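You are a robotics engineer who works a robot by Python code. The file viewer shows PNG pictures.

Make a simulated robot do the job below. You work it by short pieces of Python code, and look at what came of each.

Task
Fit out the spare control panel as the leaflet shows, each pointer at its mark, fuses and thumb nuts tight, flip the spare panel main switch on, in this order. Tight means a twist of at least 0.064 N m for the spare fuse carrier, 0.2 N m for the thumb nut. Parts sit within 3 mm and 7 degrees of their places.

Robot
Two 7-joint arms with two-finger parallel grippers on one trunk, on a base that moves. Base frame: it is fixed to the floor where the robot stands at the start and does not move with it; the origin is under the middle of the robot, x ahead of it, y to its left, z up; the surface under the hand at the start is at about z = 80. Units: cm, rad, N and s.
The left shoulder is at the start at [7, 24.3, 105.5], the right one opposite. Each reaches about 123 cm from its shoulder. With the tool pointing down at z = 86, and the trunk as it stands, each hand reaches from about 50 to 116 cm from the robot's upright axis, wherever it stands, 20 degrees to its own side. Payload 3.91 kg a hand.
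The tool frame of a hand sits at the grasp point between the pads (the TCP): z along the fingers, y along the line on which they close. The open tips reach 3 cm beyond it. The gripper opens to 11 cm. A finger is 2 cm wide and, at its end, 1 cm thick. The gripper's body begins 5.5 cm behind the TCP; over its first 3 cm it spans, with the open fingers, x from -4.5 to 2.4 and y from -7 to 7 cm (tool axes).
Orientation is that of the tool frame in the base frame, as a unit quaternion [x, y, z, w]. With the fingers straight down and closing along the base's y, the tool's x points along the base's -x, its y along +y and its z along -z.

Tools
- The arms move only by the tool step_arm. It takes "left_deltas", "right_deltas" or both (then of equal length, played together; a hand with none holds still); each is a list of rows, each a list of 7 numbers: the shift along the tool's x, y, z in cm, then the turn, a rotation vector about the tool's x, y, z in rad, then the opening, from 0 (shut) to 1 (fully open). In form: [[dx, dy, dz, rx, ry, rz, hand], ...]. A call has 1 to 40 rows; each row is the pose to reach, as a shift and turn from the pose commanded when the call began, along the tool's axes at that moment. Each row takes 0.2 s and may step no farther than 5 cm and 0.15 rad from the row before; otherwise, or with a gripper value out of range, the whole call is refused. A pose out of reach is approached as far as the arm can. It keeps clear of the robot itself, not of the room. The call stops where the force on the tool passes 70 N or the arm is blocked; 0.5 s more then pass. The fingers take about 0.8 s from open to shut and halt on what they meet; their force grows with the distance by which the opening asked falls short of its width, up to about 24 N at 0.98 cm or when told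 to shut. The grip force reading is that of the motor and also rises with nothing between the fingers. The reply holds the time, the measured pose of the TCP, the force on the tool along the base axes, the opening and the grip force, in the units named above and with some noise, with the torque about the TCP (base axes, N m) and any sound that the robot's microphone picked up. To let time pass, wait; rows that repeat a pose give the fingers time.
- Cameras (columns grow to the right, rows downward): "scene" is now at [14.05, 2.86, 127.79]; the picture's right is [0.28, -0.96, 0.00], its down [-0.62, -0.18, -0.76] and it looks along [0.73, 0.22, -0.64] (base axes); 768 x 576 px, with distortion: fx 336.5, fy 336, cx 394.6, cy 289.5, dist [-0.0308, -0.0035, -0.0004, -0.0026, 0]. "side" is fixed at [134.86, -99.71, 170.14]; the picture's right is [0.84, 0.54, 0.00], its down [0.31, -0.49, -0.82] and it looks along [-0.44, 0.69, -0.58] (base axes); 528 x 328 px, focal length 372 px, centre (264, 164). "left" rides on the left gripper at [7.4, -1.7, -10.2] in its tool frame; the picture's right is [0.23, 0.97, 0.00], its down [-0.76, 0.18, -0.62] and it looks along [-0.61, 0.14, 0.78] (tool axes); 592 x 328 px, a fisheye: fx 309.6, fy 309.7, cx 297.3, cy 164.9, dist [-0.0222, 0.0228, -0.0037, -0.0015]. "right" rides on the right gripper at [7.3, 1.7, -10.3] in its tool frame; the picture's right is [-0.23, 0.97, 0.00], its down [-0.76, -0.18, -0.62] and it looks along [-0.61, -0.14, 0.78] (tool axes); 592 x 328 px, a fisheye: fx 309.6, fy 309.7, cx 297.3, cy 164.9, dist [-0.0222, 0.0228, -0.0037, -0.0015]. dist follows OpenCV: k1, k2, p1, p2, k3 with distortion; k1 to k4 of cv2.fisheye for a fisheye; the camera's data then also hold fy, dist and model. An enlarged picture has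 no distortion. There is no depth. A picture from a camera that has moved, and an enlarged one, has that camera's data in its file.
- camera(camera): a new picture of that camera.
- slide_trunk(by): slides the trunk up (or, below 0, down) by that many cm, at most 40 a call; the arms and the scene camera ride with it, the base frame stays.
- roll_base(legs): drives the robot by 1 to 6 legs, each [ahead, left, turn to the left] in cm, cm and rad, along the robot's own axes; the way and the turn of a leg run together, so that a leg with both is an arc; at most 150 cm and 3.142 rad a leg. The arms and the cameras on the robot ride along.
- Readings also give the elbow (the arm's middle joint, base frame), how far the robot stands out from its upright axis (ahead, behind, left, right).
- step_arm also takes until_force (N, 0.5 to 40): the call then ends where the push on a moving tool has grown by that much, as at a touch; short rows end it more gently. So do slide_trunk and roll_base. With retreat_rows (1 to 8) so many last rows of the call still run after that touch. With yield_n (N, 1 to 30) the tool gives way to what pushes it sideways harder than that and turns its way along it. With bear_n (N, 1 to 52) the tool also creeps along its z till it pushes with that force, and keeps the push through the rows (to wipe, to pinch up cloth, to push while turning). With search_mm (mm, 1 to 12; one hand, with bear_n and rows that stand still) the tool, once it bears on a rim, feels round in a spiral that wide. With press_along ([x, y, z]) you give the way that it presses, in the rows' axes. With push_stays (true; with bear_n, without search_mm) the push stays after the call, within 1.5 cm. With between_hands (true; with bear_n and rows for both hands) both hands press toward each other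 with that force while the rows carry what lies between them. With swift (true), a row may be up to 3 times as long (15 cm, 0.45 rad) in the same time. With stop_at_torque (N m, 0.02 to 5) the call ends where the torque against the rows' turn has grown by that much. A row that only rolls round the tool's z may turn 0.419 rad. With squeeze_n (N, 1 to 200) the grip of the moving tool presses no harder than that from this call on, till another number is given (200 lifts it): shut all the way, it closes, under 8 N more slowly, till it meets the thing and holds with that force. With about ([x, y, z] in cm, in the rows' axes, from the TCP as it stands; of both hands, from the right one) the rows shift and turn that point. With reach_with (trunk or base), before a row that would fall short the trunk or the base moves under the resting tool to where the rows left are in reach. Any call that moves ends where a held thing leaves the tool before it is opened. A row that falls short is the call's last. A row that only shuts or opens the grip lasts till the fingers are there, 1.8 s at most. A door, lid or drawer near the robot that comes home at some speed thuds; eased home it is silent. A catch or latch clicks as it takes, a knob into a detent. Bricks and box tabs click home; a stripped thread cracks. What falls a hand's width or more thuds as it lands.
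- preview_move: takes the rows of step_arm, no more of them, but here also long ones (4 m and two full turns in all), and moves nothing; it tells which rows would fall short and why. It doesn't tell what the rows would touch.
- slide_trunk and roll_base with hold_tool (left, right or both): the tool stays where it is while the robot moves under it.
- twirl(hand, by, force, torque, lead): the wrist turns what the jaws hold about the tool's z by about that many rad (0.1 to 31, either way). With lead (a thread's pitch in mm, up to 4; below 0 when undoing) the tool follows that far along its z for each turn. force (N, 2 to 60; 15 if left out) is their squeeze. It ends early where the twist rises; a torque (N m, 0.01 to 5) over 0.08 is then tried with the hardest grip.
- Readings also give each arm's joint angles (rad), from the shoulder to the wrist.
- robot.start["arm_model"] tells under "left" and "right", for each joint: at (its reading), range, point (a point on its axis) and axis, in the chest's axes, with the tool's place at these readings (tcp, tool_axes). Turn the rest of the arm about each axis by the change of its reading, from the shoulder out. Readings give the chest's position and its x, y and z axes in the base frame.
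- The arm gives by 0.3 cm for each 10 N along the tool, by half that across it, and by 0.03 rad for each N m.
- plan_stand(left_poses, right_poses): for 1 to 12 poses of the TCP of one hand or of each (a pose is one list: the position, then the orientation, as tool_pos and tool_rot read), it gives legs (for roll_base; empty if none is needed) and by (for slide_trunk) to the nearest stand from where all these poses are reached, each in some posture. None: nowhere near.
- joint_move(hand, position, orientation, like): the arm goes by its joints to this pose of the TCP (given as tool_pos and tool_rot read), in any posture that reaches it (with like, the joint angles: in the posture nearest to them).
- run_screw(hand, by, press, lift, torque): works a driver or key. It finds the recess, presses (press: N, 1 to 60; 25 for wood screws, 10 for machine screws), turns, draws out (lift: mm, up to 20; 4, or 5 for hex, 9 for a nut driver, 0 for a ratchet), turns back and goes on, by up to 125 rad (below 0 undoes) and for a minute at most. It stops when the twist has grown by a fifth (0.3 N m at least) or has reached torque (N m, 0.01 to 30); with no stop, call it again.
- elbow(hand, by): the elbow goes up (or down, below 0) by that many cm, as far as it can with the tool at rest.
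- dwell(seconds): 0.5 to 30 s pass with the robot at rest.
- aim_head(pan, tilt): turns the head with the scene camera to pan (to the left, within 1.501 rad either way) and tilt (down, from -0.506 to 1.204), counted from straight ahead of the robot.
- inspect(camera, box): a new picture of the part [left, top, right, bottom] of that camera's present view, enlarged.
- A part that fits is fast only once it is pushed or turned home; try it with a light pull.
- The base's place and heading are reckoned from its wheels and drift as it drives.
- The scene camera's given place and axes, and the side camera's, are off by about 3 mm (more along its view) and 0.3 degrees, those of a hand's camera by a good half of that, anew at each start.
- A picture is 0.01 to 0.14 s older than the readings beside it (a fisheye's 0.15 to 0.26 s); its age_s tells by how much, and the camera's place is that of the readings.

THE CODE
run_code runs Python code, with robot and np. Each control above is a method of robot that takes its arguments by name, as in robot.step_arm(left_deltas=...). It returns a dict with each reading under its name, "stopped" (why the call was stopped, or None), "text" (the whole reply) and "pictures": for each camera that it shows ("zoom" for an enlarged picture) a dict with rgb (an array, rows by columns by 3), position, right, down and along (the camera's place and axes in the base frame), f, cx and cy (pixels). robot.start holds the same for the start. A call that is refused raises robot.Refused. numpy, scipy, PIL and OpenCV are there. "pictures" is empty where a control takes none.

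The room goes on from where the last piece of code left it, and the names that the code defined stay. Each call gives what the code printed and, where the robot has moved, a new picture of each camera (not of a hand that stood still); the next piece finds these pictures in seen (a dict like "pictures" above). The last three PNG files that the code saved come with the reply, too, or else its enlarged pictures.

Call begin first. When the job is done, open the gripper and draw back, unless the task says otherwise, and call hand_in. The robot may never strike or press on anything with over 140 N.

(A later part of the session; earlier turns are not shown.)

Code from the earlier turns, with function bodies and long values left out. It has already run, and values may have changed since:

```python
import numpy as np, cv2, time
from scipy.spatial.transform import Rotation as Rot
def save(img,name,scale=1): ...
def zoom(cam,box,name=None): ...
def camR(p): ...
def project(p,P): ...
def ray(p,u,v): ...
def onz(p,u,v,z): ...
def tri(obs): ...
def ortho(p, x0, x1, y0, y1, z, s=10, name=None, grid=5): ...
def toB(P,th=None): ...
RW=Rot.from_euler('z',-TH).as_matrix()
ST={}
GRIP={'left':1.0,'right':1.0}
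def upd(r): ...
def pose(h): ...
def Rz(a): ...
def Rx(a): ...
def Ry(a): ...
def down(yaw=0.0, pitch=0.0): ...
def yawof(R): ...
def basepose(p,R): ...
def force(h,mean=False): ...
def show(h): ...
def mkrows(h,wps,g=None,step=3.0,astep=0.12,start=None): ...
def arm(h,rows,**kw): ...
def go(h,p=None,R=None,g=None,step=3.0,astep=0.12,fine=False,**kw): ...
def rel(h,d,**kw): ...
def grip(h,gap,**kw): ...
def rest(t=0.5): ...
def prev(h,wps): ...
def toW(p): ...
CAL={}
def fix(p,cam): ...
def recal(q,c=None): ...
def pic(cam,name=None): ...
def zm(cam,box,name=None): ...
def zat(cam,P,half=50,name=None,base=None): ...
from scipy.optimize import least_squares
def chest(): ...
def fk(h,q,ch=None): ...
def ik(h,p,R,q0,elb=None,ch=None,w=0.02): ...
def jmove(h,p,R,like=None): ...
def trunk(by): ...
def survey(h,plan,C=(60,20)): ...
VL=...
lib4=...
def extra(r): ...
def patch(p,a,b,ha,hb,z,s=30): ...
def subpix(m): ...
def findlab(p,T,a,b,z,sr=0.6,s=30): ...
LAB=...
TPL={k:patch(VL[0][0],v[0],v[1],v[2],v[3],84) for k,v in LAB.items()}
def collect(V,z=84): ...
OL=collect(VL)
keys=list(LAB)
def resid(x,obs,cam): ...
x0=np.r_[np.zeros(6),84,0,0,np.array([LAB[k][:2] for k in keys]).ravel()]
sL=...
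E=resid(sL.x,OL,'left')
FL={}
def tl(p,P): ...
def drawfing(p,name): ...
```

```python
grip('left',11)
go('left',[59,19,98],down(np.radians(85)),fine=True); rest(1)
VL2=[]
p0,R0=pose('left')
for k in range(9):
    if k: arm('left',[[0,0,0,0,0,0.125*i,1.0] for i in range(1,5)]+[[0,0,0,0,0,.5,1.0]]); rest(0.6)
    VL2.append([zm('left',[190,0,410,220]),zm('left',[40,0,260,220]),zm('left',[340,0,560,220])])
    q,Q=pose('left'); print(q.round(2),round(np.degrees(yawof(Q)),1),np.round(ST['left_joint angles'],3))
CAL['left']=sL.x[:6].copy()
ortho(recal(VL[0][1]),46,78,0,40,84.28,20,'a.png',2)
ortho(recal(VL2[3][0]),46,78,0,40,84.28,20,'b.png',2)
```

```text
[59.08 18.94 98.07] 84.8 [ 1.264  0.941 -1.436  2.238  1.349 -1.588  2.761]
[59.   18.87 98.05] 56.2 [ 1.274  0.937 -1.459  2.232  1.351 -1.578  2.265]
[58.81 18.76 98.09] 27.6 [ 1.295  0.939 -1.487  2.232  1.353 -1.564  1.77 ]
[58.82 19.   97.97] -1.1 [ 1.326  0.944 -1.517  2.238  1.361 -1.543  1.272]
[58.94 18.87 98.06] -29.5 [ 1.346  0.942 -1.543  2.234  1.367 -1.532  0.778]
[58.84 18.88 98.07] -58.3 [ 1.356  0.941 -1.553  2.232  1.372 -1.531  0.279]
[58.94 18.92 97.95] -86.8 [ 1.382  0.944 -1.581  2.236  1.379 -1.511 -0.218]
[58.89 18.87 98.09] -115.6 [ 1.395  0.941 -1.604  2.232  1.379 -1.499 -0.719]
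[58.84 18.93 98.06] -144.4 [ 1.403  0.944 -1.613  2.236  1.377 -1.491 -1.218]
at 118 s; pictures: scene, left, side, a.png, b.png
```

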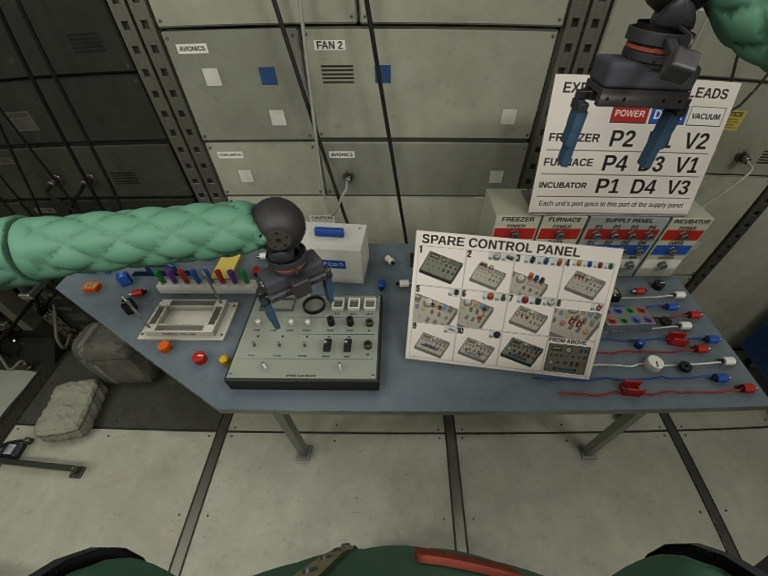

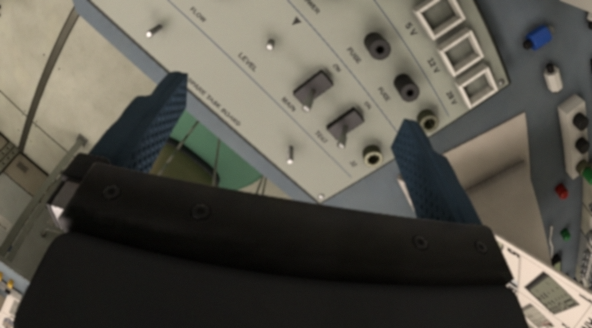

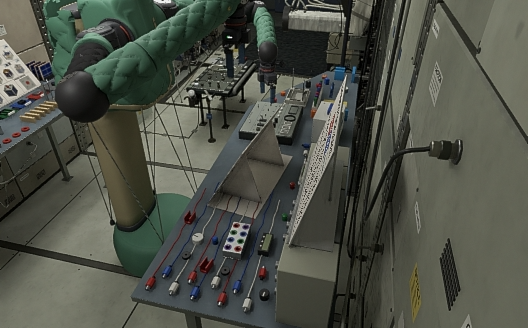

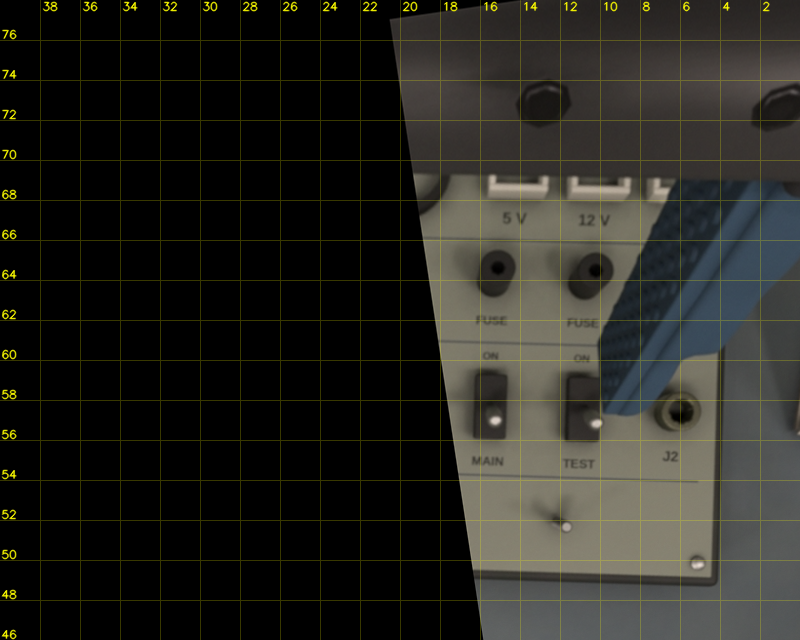

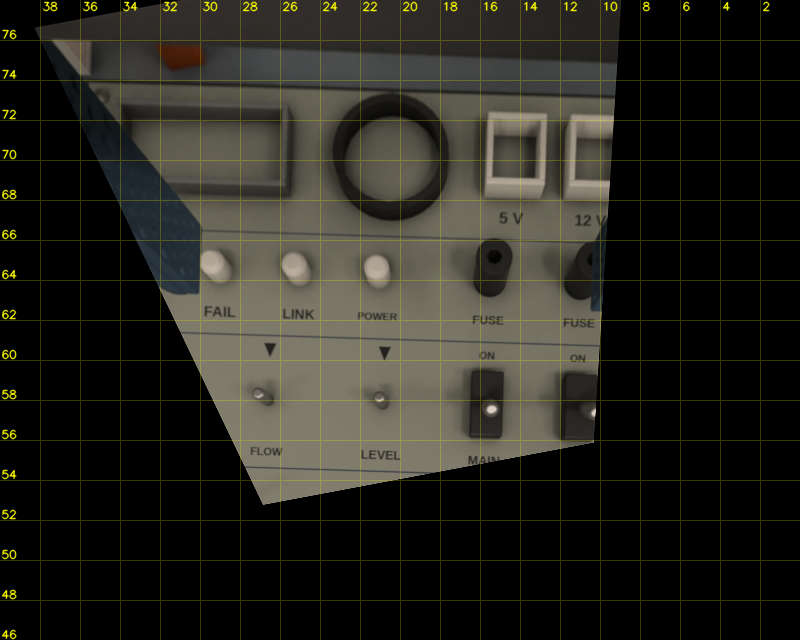

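```python
lib5 = r'''
def recal(q,c=None,d=None):
    # c: camera offset in tool axes; d: error of the reported tool pose (shift in W, turn about the TCP in W)
    c=CAL.get(q['cam']) if c is None else c
    if c is None or 'tool' not in q: return q
    q=dict(q); t,R=q.get('tool0',q['tool']); q['tool0']=(t,R); C=np.array([q['raw'][k] for k in('right','down','along')]).T
    pos=q['raw']['position']+R@c[:3]; C=R@Rot.from_rotvec(c[3:6]).as_matrix()@R.T@C
    if d is not None:
        D=Rot.from_rotvec(d[3:6]).as_matrix(); pos=t+d[:3]+D@(pos-t); C=D@C; q['tool']=(t+d[:3],D@R)
    else: q['tool']=(t,R)
    q['position']=pos; q['right'],q['down'],q['along']=C.T
    return q
def tl(p,P): 
    t,R=p['tool']; return t+np.asarray(P,float)@R.T
def intool(p,P):
    t,R=p['tool']; return (np.asarray(P,float)-t)@R
'''
open('lib5.py','w').write(lib5); exec(lib5)
CAL={}
LAB.update({'12V':(67.0,10.3,.5,1.0),'FUSE2':(61.85,10.7,.5,.9),'J2':(55.1,6.3,.5,.7)})
for k in('12V','FUSE2','J2'): v=LAB[k]; TPL[k]=patch(VL[0][1],v[0],v[1],v[2],v[3],84)
keys=list(LAB)
VLa=VL+VL2; OL=collect(VLa); print(len(OL),[sum(o[0]==i for o in OL) for i in range(len(VLa))])
def prep(obs):
    I=np.array([o[0] for o in obs]); K=np.array([keys.index(o[1]) for o in obs])
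    T=np.array([o[2]['tool'][0] for o in obs]); R=np.array([o[2]['tool'][1] for o in obs])
    w=[];c=[]
    for o in obs:
        p=recal(o[2],np.zeros(6)); t,Rr=p['tool']; w.append(Rr.T@ray(p,*o[3])); c.append(Rr.T@(p['position']-t))
    return I,K,T,R,np.array(w),np.array(c)
def baRes(D,c,dl,pl,XY):
    I,K,T,R,w,c0=D
    w=w@Rot.from_rotvec(c[3:]).as_matrix().T; cc=c0+c[:3]
    RR=Rot.from_rotvec(dl[I,3:]).as_matrix()@R
    o=T+dl[I,:3]+np.einsum('nij,nj->ni',RR,cc); w=np.einsum('nij,nj->ni',RR,w)
    P=np.c_[XY[K],pl[0]+pl[1]*(XY[K,0]-60)+pl[2]*(XY[K,1]-20)]
    d=P-o; return d-w*(d*w).sum(1)[:,None]
DL=prep(OL); n=len(VLa); nk=len(keys)
def un(x): return x[:6],x[9+2*nk:].reshape(-1,6),x[6:9],x[9:9+2*nk].reshape(-1,2)
def f(x):
    c,dl,pl,XY=un(x)
    return np.r_[baRes(DL,c,dl,pl,XY).ravel()/0.008,c[:3]/.2,c[3:]/.003,dl[:,:3].ravel()/.07,dl[:,3:].ravel()/.003]
x0=np.r_[np.zeros(6),84,0,0,np.array([LAB[k][:2] for k in keys]).ravel(),np.zeros(6*n)]
sL=least_squares(f,x0,loss='soft_l1',f_scale=2); c,dl,pl,XY=un(sL.x)
print('rms',np.sqrt((baRes(DL,c,dl,pl,XY)**2).sum(1).mean()),'c',c[:3],c[3:]*57.3,'plane',pl*[1,57.3,57.3])
for i in range(n): print(i,round(np.degrees(yawof(VLa[i][0]['tool'][1]))),dl[i,:3],dl[i,3:]*57.3)
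print({k:tuple(XY[i].round(2)) for i,k in enumerate(keys)})
```

```text
336 [21, 14, 14, 14, 17, 14, 15, 12, 16, 15, 12, 16, 17, 15, 17, 16, 17, 17, 14, 15, 14, 14]
rms 0.0030933484650765373 c [-0.234  0.1   -0.115] [-0.038 -0.085 -0.033] plane [84.374 -0.012  0.012]
0 0 [-0.055 -0.067 -0.059] [0.014 0.068 0.083]
1 0 [0.025 0.031 0.004] [ 0.085 -0.027 -0.033]
2 45 [-0.016  0.025  0.104] [-0.011 -0.056 -0.003]
3 90 [0.091 0.009 0.044] [ 0.006 -0.024  0.063]
4 90 [-0.028  0.038 -0.04 ] [ 0.02   0.042 -0.049]
5 0 [-0.011  0.07  -0.029] [0.043 0.034 0.091]
6 -45 [ 0.059  0.154 -0.018] [ 0.015 -0.034  0.05 ]
7 -90 [-0.034 -0.052 -0.029] [-0.023  0.004 -0.019]
8 -90 [-0.001 -0.066 -0.006] [-0.028  0.019 -0.04 ]
9 -135 [-0.001  0.045 -0.016] [-0.031  0.042  0.048]
10 -178 [ 0.006 -0.043 -0.016] [-0.06  -0.122 -0.054]
11 -100 [-0.034 -0.016 -0.023] [-0.056  0.05  -0.008]
12 0 [-0.104  0.009  0.052] [-0.019 -0.004  0.034]
13 85 [ 0.012 -0.06  -0.016] [ 0.04  -0.042 -0.106]
14 56 [ 0.036 -0.015 -0.008] [-0.032 -0.001 -0.015]
15 28 [-0.015  0.019  0.004] [-0.003 -0.011 -0.047]
16 -1 [ 0.059 -0.063 -0.071] [0.024 0.059 0.069]
17 -29 [ 0.056 -0.005  0.066] [ 0.043 -0.035 -0.006]
18 -58 [-0.035  0.041 -0.015] [-0.008  0.002 -0.009]
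19 -87 [0.016 0.004 0.096] [-0.051  0.024  0.027]
20 -116 [-0.1    0.029 -0.073] [ 0.048 -0.014 -0.03 ]
21 -144 [ 0.061 -0.055  0.086] [ 0.026  0.032 -0.035]
{'MODE': (np.float64(55.2), np.float64(32.19)), 'FLOW': (np.float64(55.11), np.float64(26.46)), 'LEVEL': (np.float64(55.12), np.float64(20.63)), 'MAIN': (np.float64(54.93), np.float64(15.49)), 'TEST': (np.float64(54.94), np.float64(10.95)), 'PASS': (np.float64(62.17), np.float64(32.89)), 'FAIL': (np.float64(62.12), np.float64(28.94)), 'LINK': (np.float64(62.13), np.float64(24.99)), 'POWER': (np.float64(62.13), np.float64(21.04)), 'FUSE': (np.float64(62.04), np.float64(15.41)), 'ON1': (np.float64(60.26), np.float64(15.4)), 'ON2': (np.float64(60.27), np.float64(10.96)), '5V': (np.float64(67.18), np.float64(14.43)), 'T1': (np.float64(60.34), np.float64(32.2)), 'T2': (np.float64(60.35), np.float64(26.37)), 'T3': (np.float64(60.26), np.float64(20.64)), 'SPARE': (np.float64(50.18), np.float64(22.3)), 'BOARD': (np.float64(50.19), np.float64(17.95)), '12V': (np.float64(67.09), np.float64(10.48)), 'FUSE2': (np.float64(62.01), np.float64(10.87)), 'J2': (np.float64(55.35), np.float64(6.52))}
at 118 s; pictures: none, as the robot has not moved
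```

```python
CAL['left']=c.copy(); ZP=float(pl[0]); MAP={k:XY[i].copy() for i,k in enumerate(keys)}
VLc=[[recal(p,d=dl[i]) for p in vs] for i,vs in enumerate(VLa)]
# new templates: median of all good rectified views
for k in keys:
    a,b=MAP[k]; Ts=[patch(recal(o[2],d=dl[o[0]]),a,b,LAB[k][2],LAB[k][3],ZP) for o in OL if o[1]==k and o[4]>0.93]
    Ts=[(t-t.mean())/t.std() for t in Ts]; TPL[k]=np.median(Ts,0).astype(np.float32)
lib6 = r'''
def locate(ps,verbose=True,sr=0.6,thr=0.82,d0=None):
    # error of the reported tool pose against the panel's labels, from pictures taken at one pose
    d=np.zeros(6) if d0 is None else np.array(d0,float)
    for it in range(2):
        obs=[]
        for k in MAP:
            best=(None,0,None)
            for p in ps:
                q=recal(p,d=d); X,mx=findlab(q,TPL[k],MAP[k][0],MAP[k][1],ZP,sr if it==0 else 0.2)
                if mx>best[1]: best=(X,mx,q)
            if best[1]>thr:
                X,mx,q=best; w=X-q['position']; t,R=q['tool']; obs.append((k,R.T@(q['position']-t),R.T@w/np.linalg.norm(w)))
        if not obs:
            print('locate: no labels'); return d,0
        t,R=recal(ps[0])['tool']; P=np.array([[*MAP[o[0]],ZP] for o in obs]); c0=np.array([o[1] for o in obs]); w0=np.array([o[2] for o in obs])
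        def res(d):
            RR=Rot.from_rotvec(d[3:]).as_matrix()@R; o=t+d[:3]+c0@RR.T; w=w0@RR.T; e=P-o; return e-w*(e*w).sum(1)[:,None]
        s=least_squares(lambda d:np.r_[res(d).ravel()/0.006,(d[:3]-(0 if d0 is None else d0[:3]))/np.array([.3,.3,.15]),d[3:]/np.array([.002,.002,.004])],d,loss='soft_l1',f_scale=2); d=s.x
    if verbose: print('locate: n',len(obs),'rms %.3f'%np.sqrt((res(d)**2).sum(1).mean()),'d',d[:3].round(3),(d[3:]*57.3).round(2))
    return d,len(obs)
def views(h): return [zm(h,[190,0,410,220]),zm(h,[40,0,260,220]),zm(h,[340,0,560,220])]
def line3(im,p,pts,col=(255,0,0),closed=False):
    u=project(p,np.array(pts,float)); cv2.polylines(im,[np.int32(np.clip(u,-3000,3000)*16)],closed,col,1,cv2.LINE_AA,4)
def circ(c,r,n=48): 
    a=np.linspace(0,2*np.pi,n); return np.array(c,float)+r*np.c_[np.cos(a),np.sin(a),0*a]
def fingers(im,p):
    g=p['gap']/2
    for s in(-1,1): line3(im,p,tl(p,[[1,s*g,-1],[1,s*g,3],[-1,s*g,3],[-1,s*g,-1]]),(255,0,0)); line3(im,p,tl(p,[[1,s*g,3],[1,s*(g+1),3],[1,s*(g+1),1]]),(255,0,0))
'''
open('lib6.py','w').write(lib6); exec(lib6)
for i in (3,6,20): locate(VLa[i]); print(dl[i,:3])
ims=[]
for g in (5,0):
    p=recal(FL[g]); im=p['rgb'].copy(); fingers(im,p); ims.append(im[130:440,110:500])
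save(np.hstack(ims),'a.png',1.4)
# median composite on the panel plane
def composite(V,x0,x1,y0,y1,z,s):
    st=[]
    for vs in V:
        for p in vs[:1]:
            im=ortho(p,x0,x1,y0,y1,z,s,None,0).astype(np.float32); m=(im.sum(2)==0)|(im[...,2]>im[...,0]+12); im[m]=np.nan; st.append(im)
    return np.nan_to_num(np.nanmedian(st,0)).astype(np.uint8)
ortho(VLc[16][0],60,76,4,36,ZP+1.0,32,'b.png',1)
ortho(VLc[19][0],50,74,2,26,ZP+1.0,32,'c.png',1)
```

```text
locate: n 14 rms 0.002 d [0.096 0.01  0.045] [ 0.   -0.01  0.06]
[0.091 0.009 0.044]
locate: n 15 rms 0.002 d [ 0.062  0.162 -0.011] [-0.01 -0.02  0.05]
[ 0.059  0.154 -0.018]
locate: n 14 rms 0.001 d [-0.103  0.035 -0.076] [ 0.03 -0.03 -0.02]
[-0.1    0.029 -0.073]
at 118 s; pictures: a.png, b.png, c.png
```

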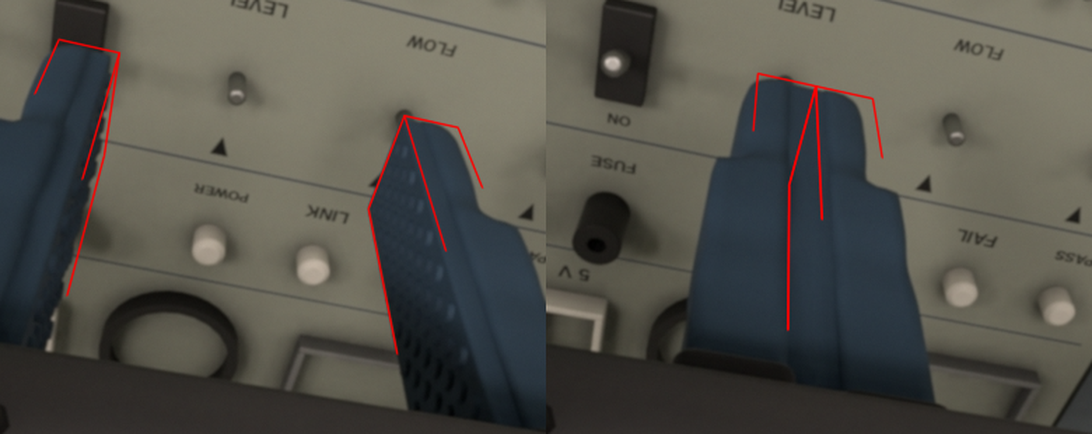

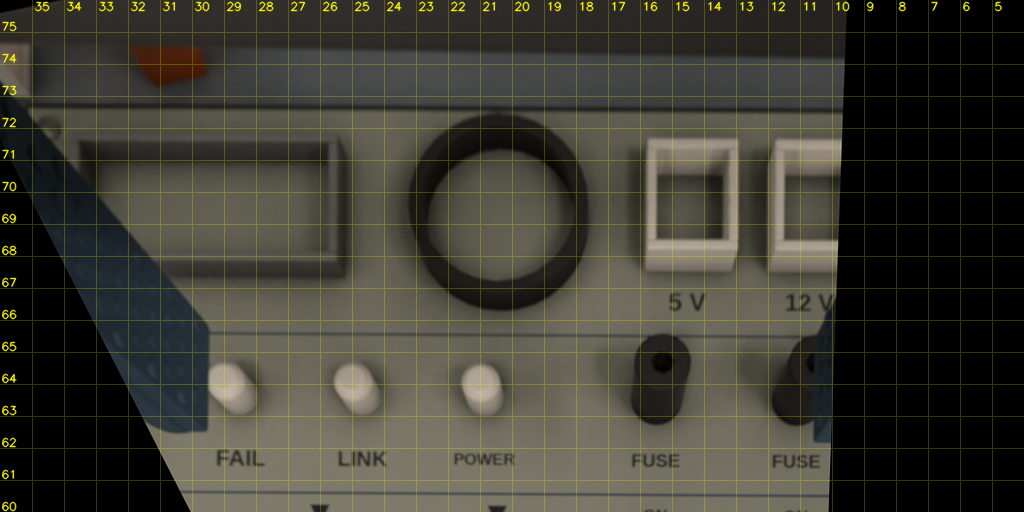

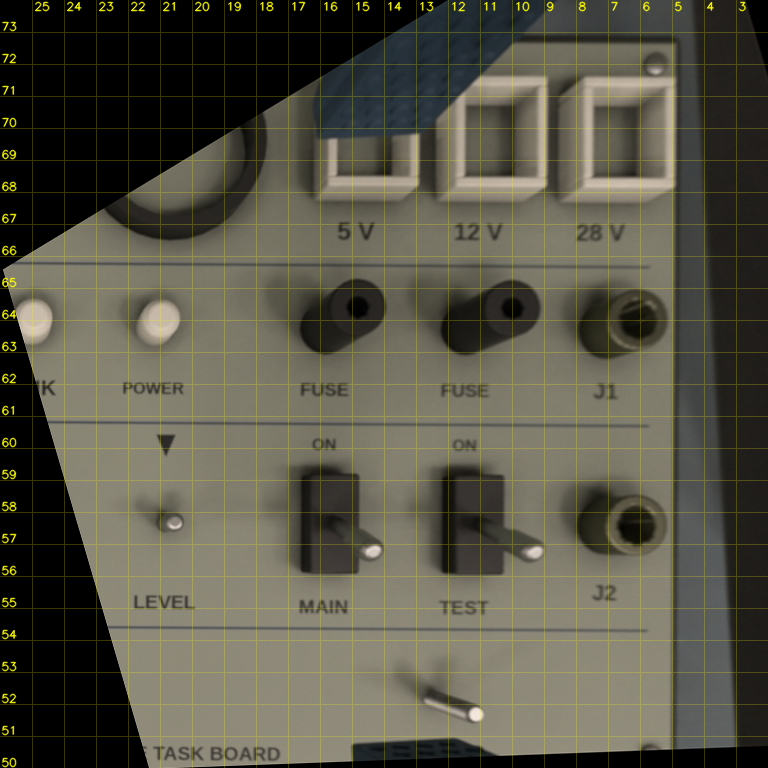

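```python
go('left',[62,30,112],down(-0.5)); go('left',[68,58,118],down(0))
go('right',[58,0,125],down(0)); go('right',[56,18,110],down(0))
r=upd(robot.elbow(hand='right',by=8)); print(extra(r)); show('right')
def survey(h,plan,C=(60,20)):
    V=[]
    for yaw,z,pitch,back in plan:
        y=np.radians(yaw); p=[C[0]-back*np.cos(y),C[1]-back*np.sin(y),z]
        r=go(h,p,down(y,pitch)); rest(0.6)
        if r['stopped']: show(h); break
        V.append(views(h)); q,Q=pose(h); print(yaw,q.round(2),np.round(ST[h+'_joint angles'],2),(RW@ST[h+'_elbow']).round(0))
    return V
VR=survey('right',[(0,104,0.35,2),(0,97,0,5)])
```

```text
right p [ 56.09  17.9  109.8 ] yaw -0.0 zax [-0.002  0.    -1.   ] F [-0.3 -0.2 -0.6] T [0.02 0.03 0.  ] gap 11.0 gf 0.0 elb [ 60. -32. 135.] q [ 1.72  0.21 -1.69  1.97  1.66 -1.44  1.75] stop None
0 [ 57.76  19.97 104.06] [ 1.58  0.18 -1.68  1.78  1.9  -1.46  1.56] [ 61. -30. 127.]
0 [54.89 20.04 97.05] [ 1.61  0.14 -1.82  1.93  1.51 -1.32  1.79] [ 61. -29. 129.]
at 135 s; pictures: scene, right, left, side, 230_zoom.png, 231_zoom.png, 232_zoom.png
```

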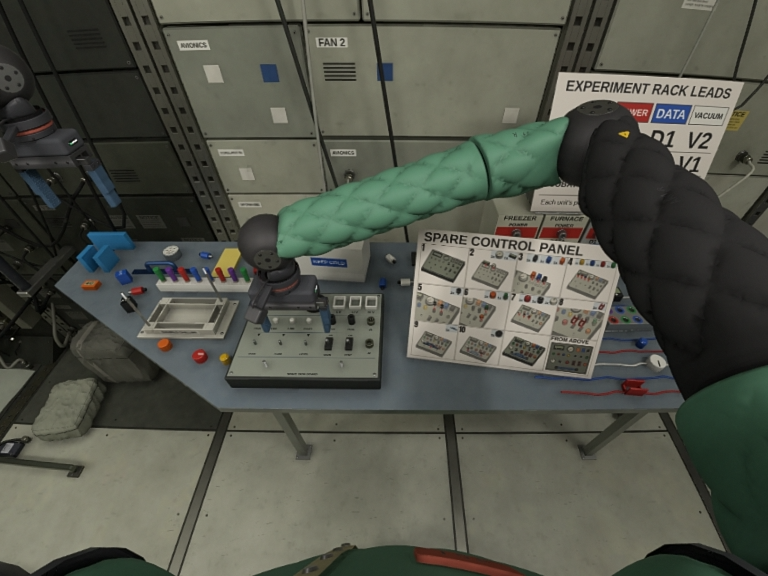

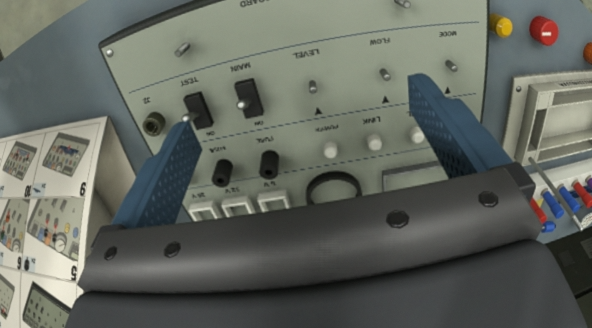

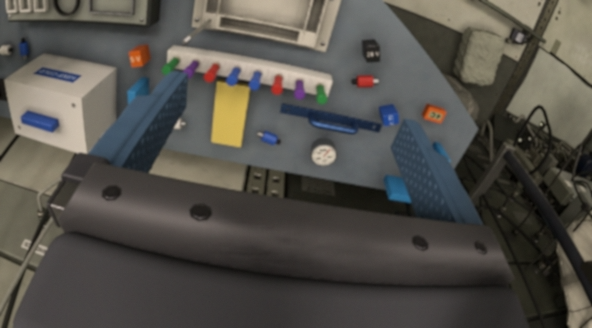

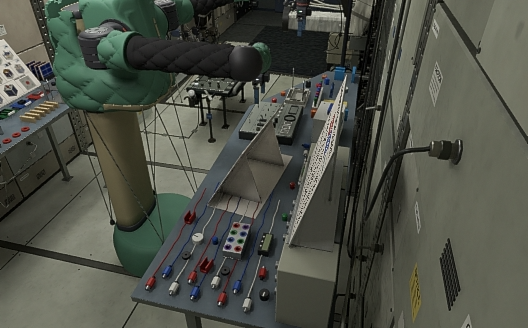

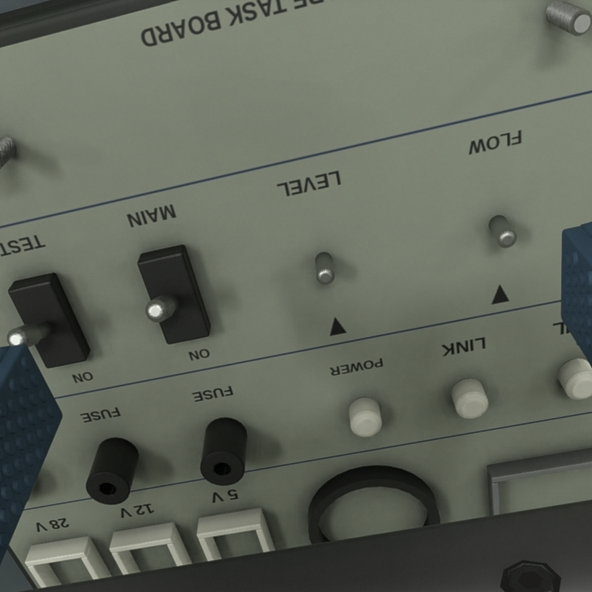

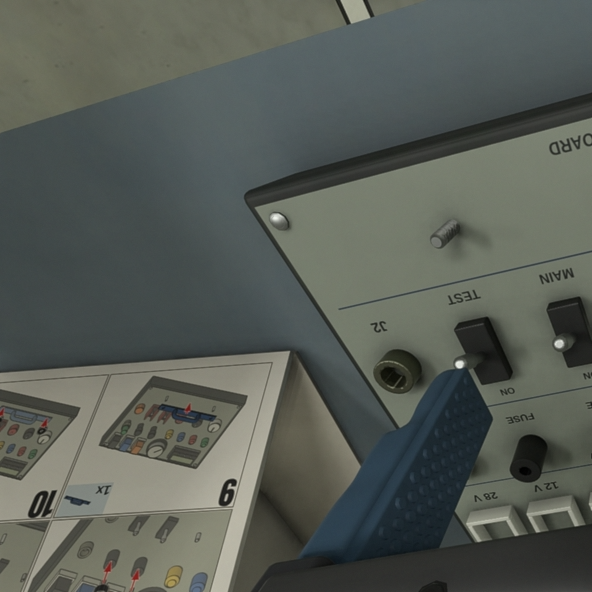

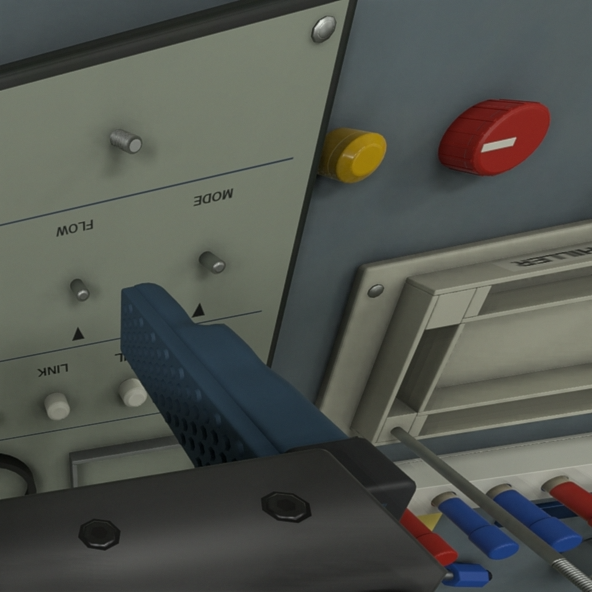

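```python
def blank(): save(np.zeros((4,4,3)),'z.png')
VR+=survey('right',[(30,97,0,5),(60,97,0,5),(55,102,0.3,0),(0,99,0.3,-2),(-45,97,0,5),(-90,97,0,6),(-90,102,0.3,1),(-135,97,0,5),(-178,97,0,6),(-178,99,0,10),(-215,97,0,5),(-150,99,0,3),(-100,100,0,3),(-50,100,0,1),(0,98,0,-1)])
OR=collect(VR,ZP) if False else None
def collect2(V):
    obs=[]
    for i,vs in enumerate(V):
        for k in keys:
            best=(None,0,None)
            for p in vs:
                X,mx=findlab(p,TPL[k],*MAP[k],ZP,0.7)
                if mx>best[1]: best=(X,mx,p)
            if best[1]>0.8: obs.append((i,k,best[2],project(best[2],best[0]),best[1]))
    return obs
OR=collect2(VR); print([sum(o[0]==i for o in OR) for i in range(len(VR))])
DR=prep(OR); XYm=np.array([MAP[k] for k in keys])
def fR(x):
    c=x[:6]; d=x[9:].reshape(-1,6); off=x[6:9]
    d2=d.copy(); d2[:,:3]+=off
    return np.r_[baRes(DR,c,d2,[ZP,0,0],XYm).ravel()/0.008,c[:3]/.2,c[3:]/.003,off/.15,d[:,:3].ravel()/.06,d[:,3:].ravel()/.0015]
sR=least_squares(fR,np.zeros(9+6*len(VR)),loss='soft_l1',f_scale=2); cR=sR.x[:6]; dR=sR.x[9:].reshape(-1,6).copy(); print('c',cR[:3],cR[3:]*57.3,'off',sR.x[6:9]); dR[:,:3]+=sR.x[6:9]
print('rms',np.sqrt((baRes(DR,cR,dR,[ZP,0,0],XYm)**2).sum(1).mean()))
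for i in range(len(VR)): print(i,dR[i,:3],dR[i,3:]*57.3)
CAL['right']=cR.copy()
VRc=[[recal(p,d=dR[i]) for p in vs] for i,vs in enumerate(VR)]
FR={}
for g in (5,0):
    grip('right',g); rest(0.6); FR[g]=zm('right',[220,40,380,200])
grip('right',11)
ims=[]
for g in (5,0):
    p=recal(FR[g]); im=p['rgb'].copy(); fingers(im,p); ims.append(im[50:500])
save(np.hstack(ims),'a.png')
```

```text
30 [55.72 17.51 97.03] [ 1.62  0.19 -1.83  1.96  1.51 -1.32  1.24] [ 61. -31. 129.]
60 [57.62 15.55 97.06] [ 1.63  0.23 -1.85  1.95  1.52 -1.3   0.68] [ 61. -33. 129.]
55 [ 59.94  20.16 102.29] [ 1.69  0.07 -1.81  1.72  1.83 -1.56  0.64] [ 61. -24. 132.]
0 [61.98 20.01 98.8 ] [ 1.63  0.15 -1.83  1.69  1.9  -1.34  1.45] [ 61. -29. 129.]
-45 [56.67 23.43 96.89] [ 1.76  0.03 -1.97  1.85  1.65 -1.14  2.55] [ 61. -22. 137.]
-90 [59.88 26.08 97.01] [ 2.14 -0.26 -2.35  1.74  2.23 -0.68  3.03] [ 52.  -7. 153.]
-90 [ 60.04  20.75 102.02] [ 2.18 -0.04 -2.33  1.93  2.15 -0.43  3.  ] [ 53. -19. 156.]
  note: right hand out of reach, approached as far as the arm can: row 5 (row 5: the arm would meet the robot's body; short by 0.8 cm and 0.105 rad)
-135 [61.75 22.48 99.45] [ 2.31 -0.3  -2.51  1.83  2.66 -0.39  3.04] [ 47.  -6. 159.]
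  note: right hand out of reach, approached as far as the arm can: row 1 (row 1: the arm would meet the robot's body; short by 0.5 cm and 0.122 rad)
-178 [61.75 22.48 99.46] [ 2.31 -0.3  -2.51  1.83  2.66 -0.39  3.04] [ 47.  -6. 159.]
  note: right hand out of reach, approached as far as the arm can: row 1 (row 1: the arm would meet the robot's body; short by 0.9 cm and 0.122 rad)
-178 [61.75 22.48 99.46] [ 2.31 -0.3  -2.51  1.83  2.66 -0.39  3.04] [ 47.  -6. 159.]
  note: right hand out of reach, approached as far as the arm can: row 1 (row 1: the arm would meet the robot's body; short by 0.4 cm and 0.122 rad)
-215 [61.75 22.48 99.46] [ 2.31 -0.3  -2.51  1.83  2.66 -0.39  3.04] [ 47.  -6. 159.]
  note: right hand out of reach, approached as far as the arm can: row 1 (row 1: the arm would meet the robot's body; short by 0.2 cm and 0.105 rad)
-150 [61.75 22.48 99.46] [ 2.31 -0.3  -2.51  1.83  2.66 -0.39  3.04] [ 47.  -6. 159.]
-100 [ 60.48  22.91 100.13] [ 2.28 -0.3  -2.44  1.8   2.47 -0.6   3.  ] [ 47.  -6. 159.]
-50 [59.3  20.8  99.98] [ 2.15 -0.13 -2.3   1.85  2.11 -0.73  2.38] [ 53. -15. 155.]
0 [61.11 19.97 97.96] [ 2.02 -0.04 -2.23  1.83  1.94 -0.85  1.57] [ 57. -19. 149.]
[19, 17, 15, 17, 18, 17, 18, 15, 18, 18, 18, 18, 18, 18, 18, 15, 16]
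c [-0.134 -0.147  0.001] [-0.137  0.071 -0.402] off [-0.07  -0.054 -0.249]
rms 0.0035813241411957564
0 [ 0.034 -0.068 -0.262] [-0.023 -0.027 -0.106]
1 [-0.029 -0.119 -0.301] [-0.029 -0.038 -0.064]
2 [-0.151 -0.068 -0.16 ] [0.067 0.004 0.021]
3 [-0.173 -0.034 -0.257] [ 0.068 -0.011  0.072]
4 [-0.065 -0.064 -0.293] [0.054 0.008 0.037]
5 [-0.025  0.016 -0.285] [ 0.068  0.017 -0.036]
6 [-0.138 -0.165 -0.153] [-0.017  0.023 -0.072]
7 [-0.003 -0.05  -0.219] [ 0.074 -0.009 -0.06 ]
8 [-0.142 -0.06  -0.276] [ 0.054 -0.013 -0.065]
9 [-0.042 -0.049 -0.244] [0.004 0.022 0.026]
10 [-0.052 -0.037 -0.252] [0.    0.025 0.024]
11 [-0.051 -0.037 -0.252] [0.    0.026 0.024]
12 [-0.051 -0.037 -0.253] [0.001 0.025 0.025]
13 [-0.051 -0.036 -0.252] [0.    0.024 0.024]
14 [-0.151 -0.065 -0.257] [0.022 0.005 0.017]
15 [-0.083 -0.031 -0.255] [0.023 0.054 0.177]
16 [-0.064 -0.051 -0.267] [0.037 0.047 0.04 ]
at 170 s; pictures: scene, right, side, a.png
```

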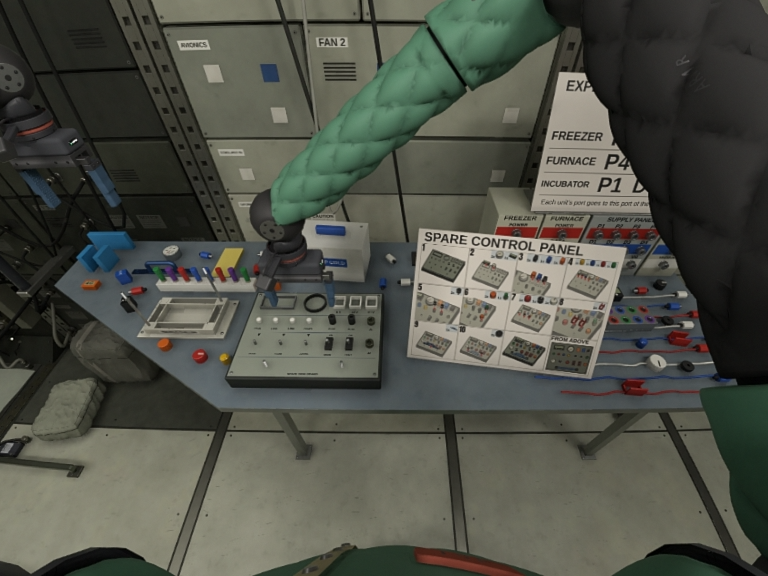

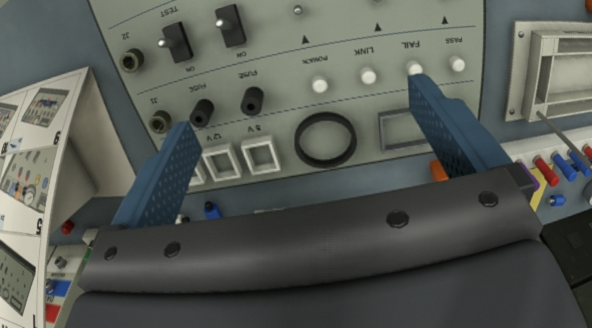

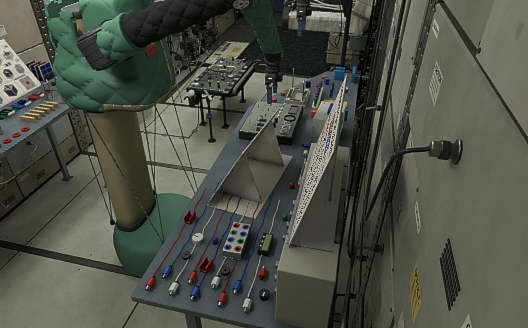

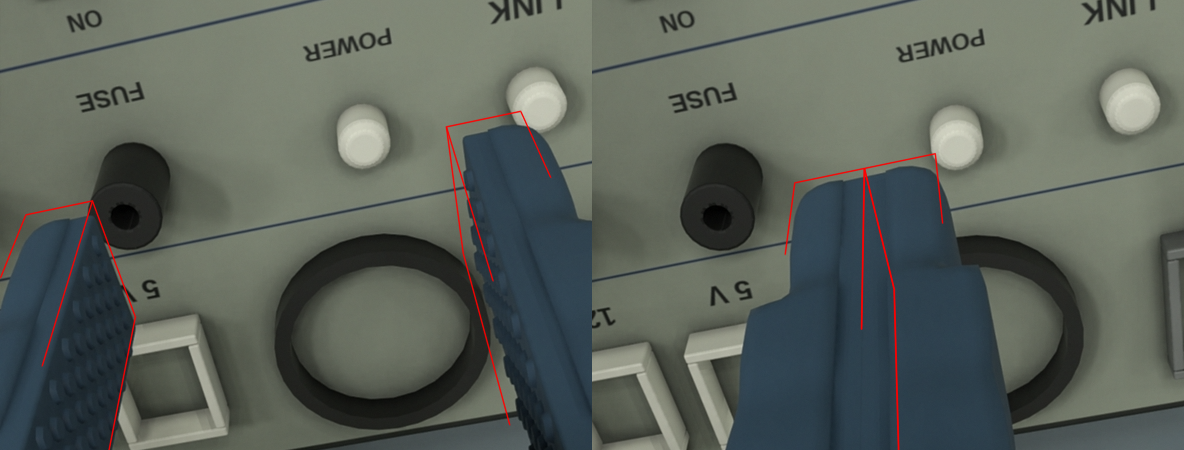

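```python
lib7 = r'''
from scipy.optimize import minimize
from scipy.ndimage import map_coordinates, gaussian_filter
def blank(): save(np.zeros((4,4,3)),'z.png')
def rect(c,la,lb,yaw=0.,n=12,inset=0.1):
    pts=[];nr=[]; t=np.linspace(-1+inset,1-inset,n)
    for s in(-1,1):
        pts+=[[s*la/2,u*lb/2,0] for u in t]; nr+=[[s,0,0]]*n
        pts+=[[u*la/2,s*lb/2,0] for u in t]; nr+=[[0,s,0]]*n
    return np.array(c,float)+np.array(pts)@Rz(yaw).T, np.array(nr,float)@Rz(yaw).T
def rectpts(c,la,lb,yaw=0.): return np.array(c,float)+np.array([[la,lb,0],[la,-lb,0],[-la,-lb,0],[-la,lb,0],[la,lb,0]])/2@Rz(yaw).T
def ring(c,r,n=40):
    a=np.arange(n)*2*np.pi/n; nr=np.c_[np.cos(a),np.sin(a),0*a]; return np.array(c,float)+r*nr,nr
def gray(p):
    if 'g' not in p: p['g']=gaussian_filter(np.log(p['rgb'].astype(np.float32).mean(2)+12),0.8)
    return p['g']
def edgescore(ps,pts,nr,dl=0.04,cap=0.25):
    s=0
    for p in ps:
        u=project(p,np.r_[pts+dl*nr,pts-dl*nr]); v=map_coordinates(gray(p),[u[:,1],u[:,0]],order=1,mode='nearest'); n=len(pts)
        s+=np.tanh(np.abs(v[:n]-v[n:])/cap).mean()
    return s/len(ps)
def sees(p,P,m=40):
    if (np.array(P)-p['position'])@p['along']<3: return False
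    u=project(p,P); H,W=p['rgb'].shape[:2]
    if not(m<u[0]<W-m and m<u[1]<H-m): return False
    if 'tool' in p:
        o=intool(p,p['position']); d=intool(p,P)-o
        if d[0]<0:
            t=(2.6-o[0])/d[0]
            if t<1 and o[2]+t*d[2]<-5.2: return False
        for z in np.arange(-5,3.1,.5):
            t=(z-o[2])/d[2]; q=o+t*d
            if t<1 and abs(q[0])<1.5 and p['gap']/2-.4<abs(q[1])<p['gap']/2+2.2: return False
    return True
def fitshape(ps,fun,x0,sc,dls=(0.09,0.035),cap=0.25):
    x=np.array(x0,float); sc=np.array(sc,float)
    for dl in dls:
        s=minimize(lambda y:-edgescore(ps,*fun(x+y*sc),dl,cap),np.zeros(len(x)),method='Nelder-Mead',options={'initial_simplex':np.r_[np.zeros((1,len(x))),np.eye(len(x))]*(dl/0.09),'xatol':.02,'fatol':1e-5,'maxfev':500}); x=x+s.x*sc
    return x,-s.fun
def crop(p,P,r,curves=(),size=200,col=(255,0,0)):
    u=project(p,P); k=p['f']/((np.array(P)-p['position'])@p['along']); s=size/(2*r*k)
    M=np.array([[s,0,size/2-s*u[0]],[0,s,size/2-s*u[1]]]); im=cv2.warpAffine(p['rgb'],M,(size,size),flags=cv2.INTER_CUBIC)
    im=(255*(im/255.)**0.75).astype(np.uint8)
    for c in curves:
        v=project(p,np.array(c))@M[:,:2].T+M[:,2]; cv2.polylines(im,[np.int32(v*16)],False,col,1,cv2.LINE_AA,4)
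    return im
'''
open('lib7.py','w').write(lib7); exec(lib7)
ALLV=[p for i,vs in enumerate(VRc) if i not in(10,11,12,13) for p in vs]+[p for vs in VLc for p in vs[:1]]
PY=-0.0065
F={}
init={'PASS':(64.25,32.9,85.7,.5),'FAIL':(64.2,28.95,85.7,.5),'LINK':(64.17,25,85.7,.5),'POWER':(64.15,21.05,85.7,.5),'FUSE1':(64.1,15.4,86.4,.85),'FUSE2':(64.1,10.95,86.4,.85),'J1':(64.05,6.5,85.8,.95),'J2':(57.6,6.5,85.8,.95),'MODE':(57.8,32.2,85.8,.27),'FLOW':(57.75,26.4,85.8,.27),'LEVEL':(57.7,20.65,85.8,.27),'STUDL':(52.1,28.1,86.8,.27),'STUDR':(52.0,12.3,86.8,.27),'GAUGE':(69.75,20.45,85.3,2.8)}
tiles=[]
for k,x0 in init.items():
    ps=[p for p in ALLV if sees(p,x0[:3])]
    best=max((fitshape(ps,lambda x:ring(x[:3],x[3]),np.array(x0)+[0,0,dz,0],[.08,.08,.15,.04]) for dz in(-.3,0,.3)),key=lambda t:t[1]); x,s=best; F[k]=x; print(k,len(ps),x.round(3),round(s,2))
    tiles.append(np.vstack([crop(p,x[:3],max(1.2,x[3]*1.5),[circ(x[:3],x[3])],150) for p in (ps[1],ps[len(ps)//3])]))
save(np.vstack([np.hstack(tiles[:7]),np.hstack(tiles[7:])]),'a.png')
```

```text
PASS 5 [64.104 32.929 85.363  0.596] 0.58
FAIL 16 [64.085 28.94  85.359  0.595] 0.64
LINK 35 [64.061 24.957 85.359  0.596] 0.67
POWER 35 [64.034 20.973 85.362  0.596] 0.67
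FUSE1 37 [64.015 15.391 86.572  0.837] 0.74
FUSE2 16 [63.989 10.809 86.563  0.834] 0.75
J1 7 [64.126  6.366 85.545  0.766] 0.52
J2 10 [57.581  6.292 85.608  0.953] 0.61
MODE 6 [57.791 32.197 85.66   0.261] 0.58
FLOW 35 [57.672 26.391 85.661  0.204] 0.76
LEVEL 35 [57.638 20.611 85.676  0.204] 0.81
STUDL 13 [52.05  28.222 86.552  0.191] 0.84
STUDR 14 [51.945 11.893 86.56   0.194] 0.85
GAUGE 16 [69.73  20.444 85.237  2.831] 0.58
at 170 s; pictures: a.png
```

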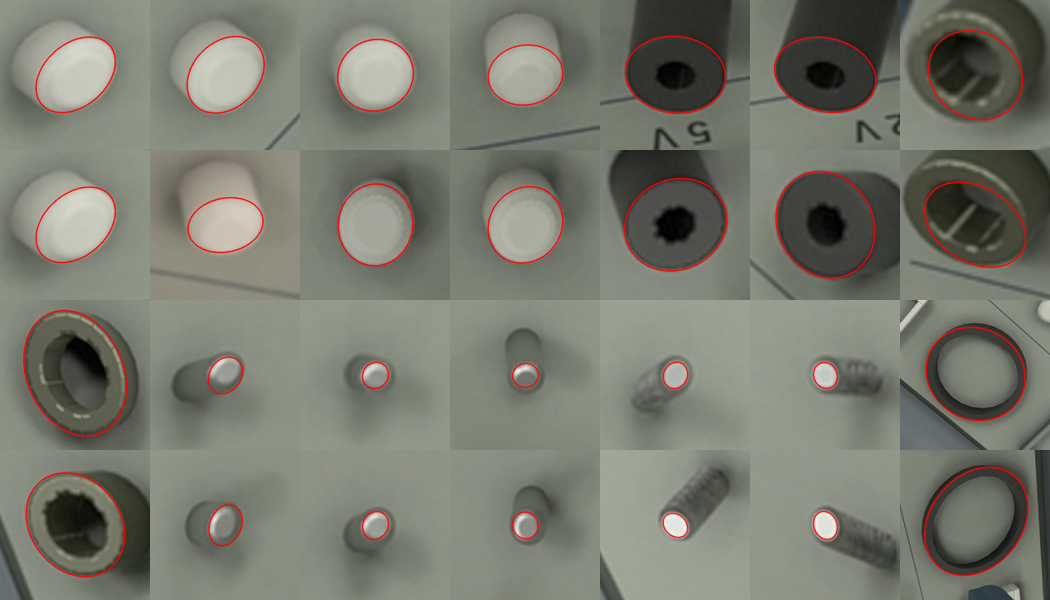

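```python
PY=-0.006
tiles=[]
def two(f,g):
    a,b=f; c,d=g; return np.r_[a,c],np.r_[b,d]
for k,x0 in {'J1':(63.96,6.25,85.6,1.0,.6),'J2':(57.55,6.2,85.6,1.0,.6),'GAUGE':(69.73,20.44,85.24,2.83,2.4)}.items():
    ps=[p for p in ALLV if sees(p,x0[:3])]
    x,s=max((fitshape(ps,lambda x:two(ring(x[:3],x[3]),ring(x[:3],x[4])),np.array(x0)+[0,0,dz,0,0],[.06,.06,.1,.04,.04],cap=.15) for dz in(-.15,0,.15)),key=lambda t:t[1]); F[k]=x; print(k,len(ps),x.round(3),round(s,2))
    tiles.append(np.vstack([crop(p,x[:3],x[3]*1.4,[circ(x[:3],x[3]),circ(x[:3],x[4])],230) for p in (ps[1],ps[len(ps)//3])]))
for k,x0 in {'DISP':(69.8,29.6,85.25,3.8,8.4,.3),'5V':(69.75,14.4,85.5,3.4,2.85,.3),'12V':(69.72,10.4,85.5,3.4,2.85,.3),'28V':(69.7,6.4,85.5,3.4,2.85,.3)}.items():
    ps=[p for p in ALLV if sees(p,x0[:3])]
    x,s=max((fitshape(ps,lambda x:two(rect(x[:3],x[3],x[4],PY),rect(x[:3],x[3]-2*x[5],x[4]-2*x[5],PY)),np.array(x0)+[0,0,dz,0,0,0],[.06,.06,.1,.06,.06,.03],cap=.15) for dz in(-.2,0,.2)),key=lambda t:t[1]); F[k]=x; print(k,len(ps),x.round(3),round(s,2))
    tiles.append(np.vstack([crop(p,x[:3],max(x[3:5])*.75,[rectpts(x[:3],x[3],x[4],PY),rectpts(x[:3],x[3]-2*x[5],x[4]-2*x[5],PY)],230) for p in (ps[1],ps[len(ps)//3])]))
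for k,x0 in {'MAIN':(57.6,15.4,85.0,3.1,1.5),'TEST':(57.58,10.8,85.0,3.1,1.5)}.items():
    ps=[p for p in ALLV if sees(p,x0[:3])]
    x,s=max((fitshape(ps,lambda x:rect(x[:3],x[3],x[4],PY),np.array(x0)+[0,0,dz,0,0],[.06,.06,.1,.06,.06],cap=.15) for dz in(-.2,0,.2)),key=lambda t:t[1]); F[k]=x; print(k,len(ps),x.round(3),round(s,2))
    tiles.append(np.vstack([crop(p,x[:3],3,[rectpts(x[:3],x[3],x[4],PY)],230) for p in (ps[1],ps[len(ps)//3])]))
save(np.hstack(tiles[:5]),'a.png'); save(np.hstack(tiles[5:]),'b.png')
```

```text
J1 4 [63.951  6.246 85.56   0.947  0.584] 0.86
J2 10 [57.577  6.287 85.589  0.963  0.594] 0.86
GAUGE 16 [69.715 20.445 85.265  2.832  2.399] 0.7
DISP 4 [69.845 29.697 85.202  3.747  8.372  0.267] 0.64
5V 10 [69.87  14.362 85.441  3.45   2.865  0.307] 0.83
12V 7 [69.837 10.372 85.443  3.449  2.863  0.308] 0.8
28V 2 [69.8    6.402 85.453  3.437  2.859  0.298] 0.86
MAIN 35 [57.626 15.449 85.196  3.107  1.549] 0.84
TEST 22 [57.596 10.85  85.159  3.145  1.532] 0.85
at 170 s; pictures: a.png, b.png
```

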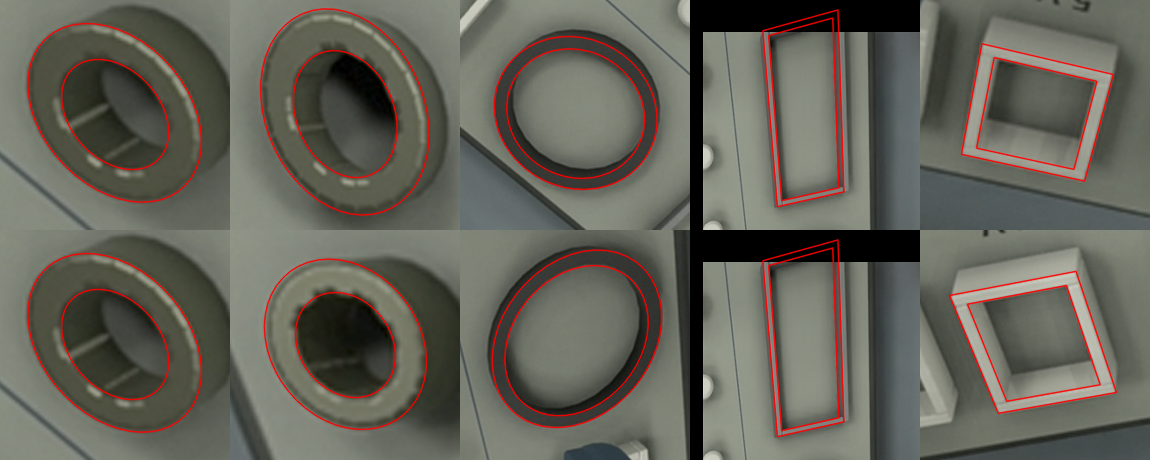

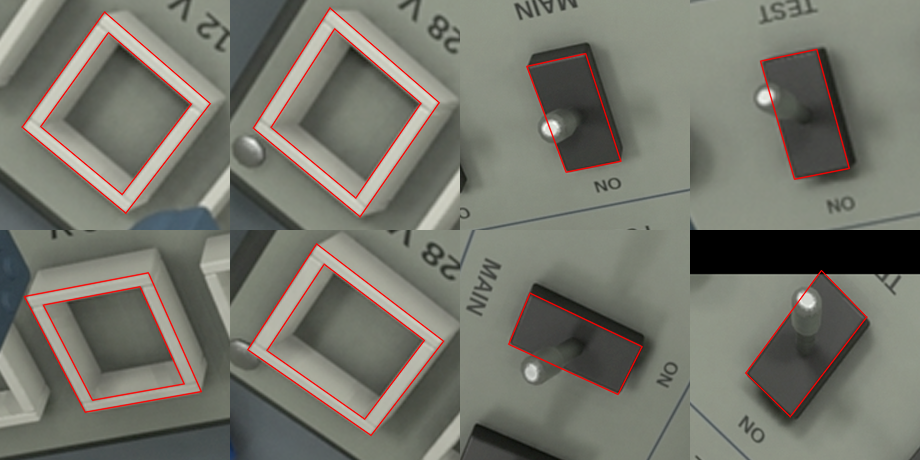

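```python
def touch(h,dz,f=2.0,step=0.15,**kw):
    p,R=pose(h); n=int(np.ceil(abs(dz)/step)); n=min(n,40)
    rows=[[*map(float,R.T@np.array([0,0,-dz*(i+1)/n])),0,0,0,GRIP[h]] for i in range(n)]
    r=arm(h,rows,until_force=f,**kw); e=extra(r)
    if e: print('  note:',e)
    return r
go('right',[52.5,20,92],down(0),g=0.0); go('right',[52.5,20,88.4],down(0)); rest(0.5)
d,n=locate(views('right')); show('right')
touch('right',1.6,2.0,0.08); show('right'); rest(0.6); print(force('right',True))
v=views('right'); d,n=locate(v); print('true tcp',recal(v[0],d=d)['tool'][0],'tip z',tl(recal(v[0],d=d),[0,0,3]))
rel('right',[0,0,3]); blank()
```

```text
locate: n 7 rms 0.002 d [-0.068 -0.022 -0.189] [-0.01 -0.04  0.  ]
right p [52.5 20.  88.4] yaw 0.3 zax [ 0.002 -0.002 -1.   ] F [-0.2  0.2  0.8] T [-0.02 -0.02  0.  ] gap 0.0 gf 18.5 elb [ 58. -16. 142.] q [ 1.9  -0.1  -2.26  1.93  1.67 -0.79  1.87] stop None
  note: stopped in row 14 (right hand): the force on the tool changed by as much as was asked; the commanded pose now lies on the row's line, as far along as the tool got
right p [52.66 19.92 87.52] yaw 0.3 zax [ 0.002 -0.    -1.   ] F [-1.1  0.3  1.8] T [0.03 0.03 0.02] gap 0.0 gf 19.2 elb [ 58. -16. 142.] q [ 1.89 -0.11 -2.27  1.92  1.66 -0.79  1.87] stop stopped in row 14 (right hand): the force on the tool changed by as much as was asked; the commanded pose now lies on the row's line, as far along as the tool got
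[-0.101  0.776  0.62 ]
locate: n 7 rms 0.001 d [-0.073 -0.062 -0.197] [ 0.07 -0.02  0.02]
true tcp [52.587 19.855 87.323] tip z [52.593 19.858 84.323]
at 178 s; pictures: scene, right, side
```

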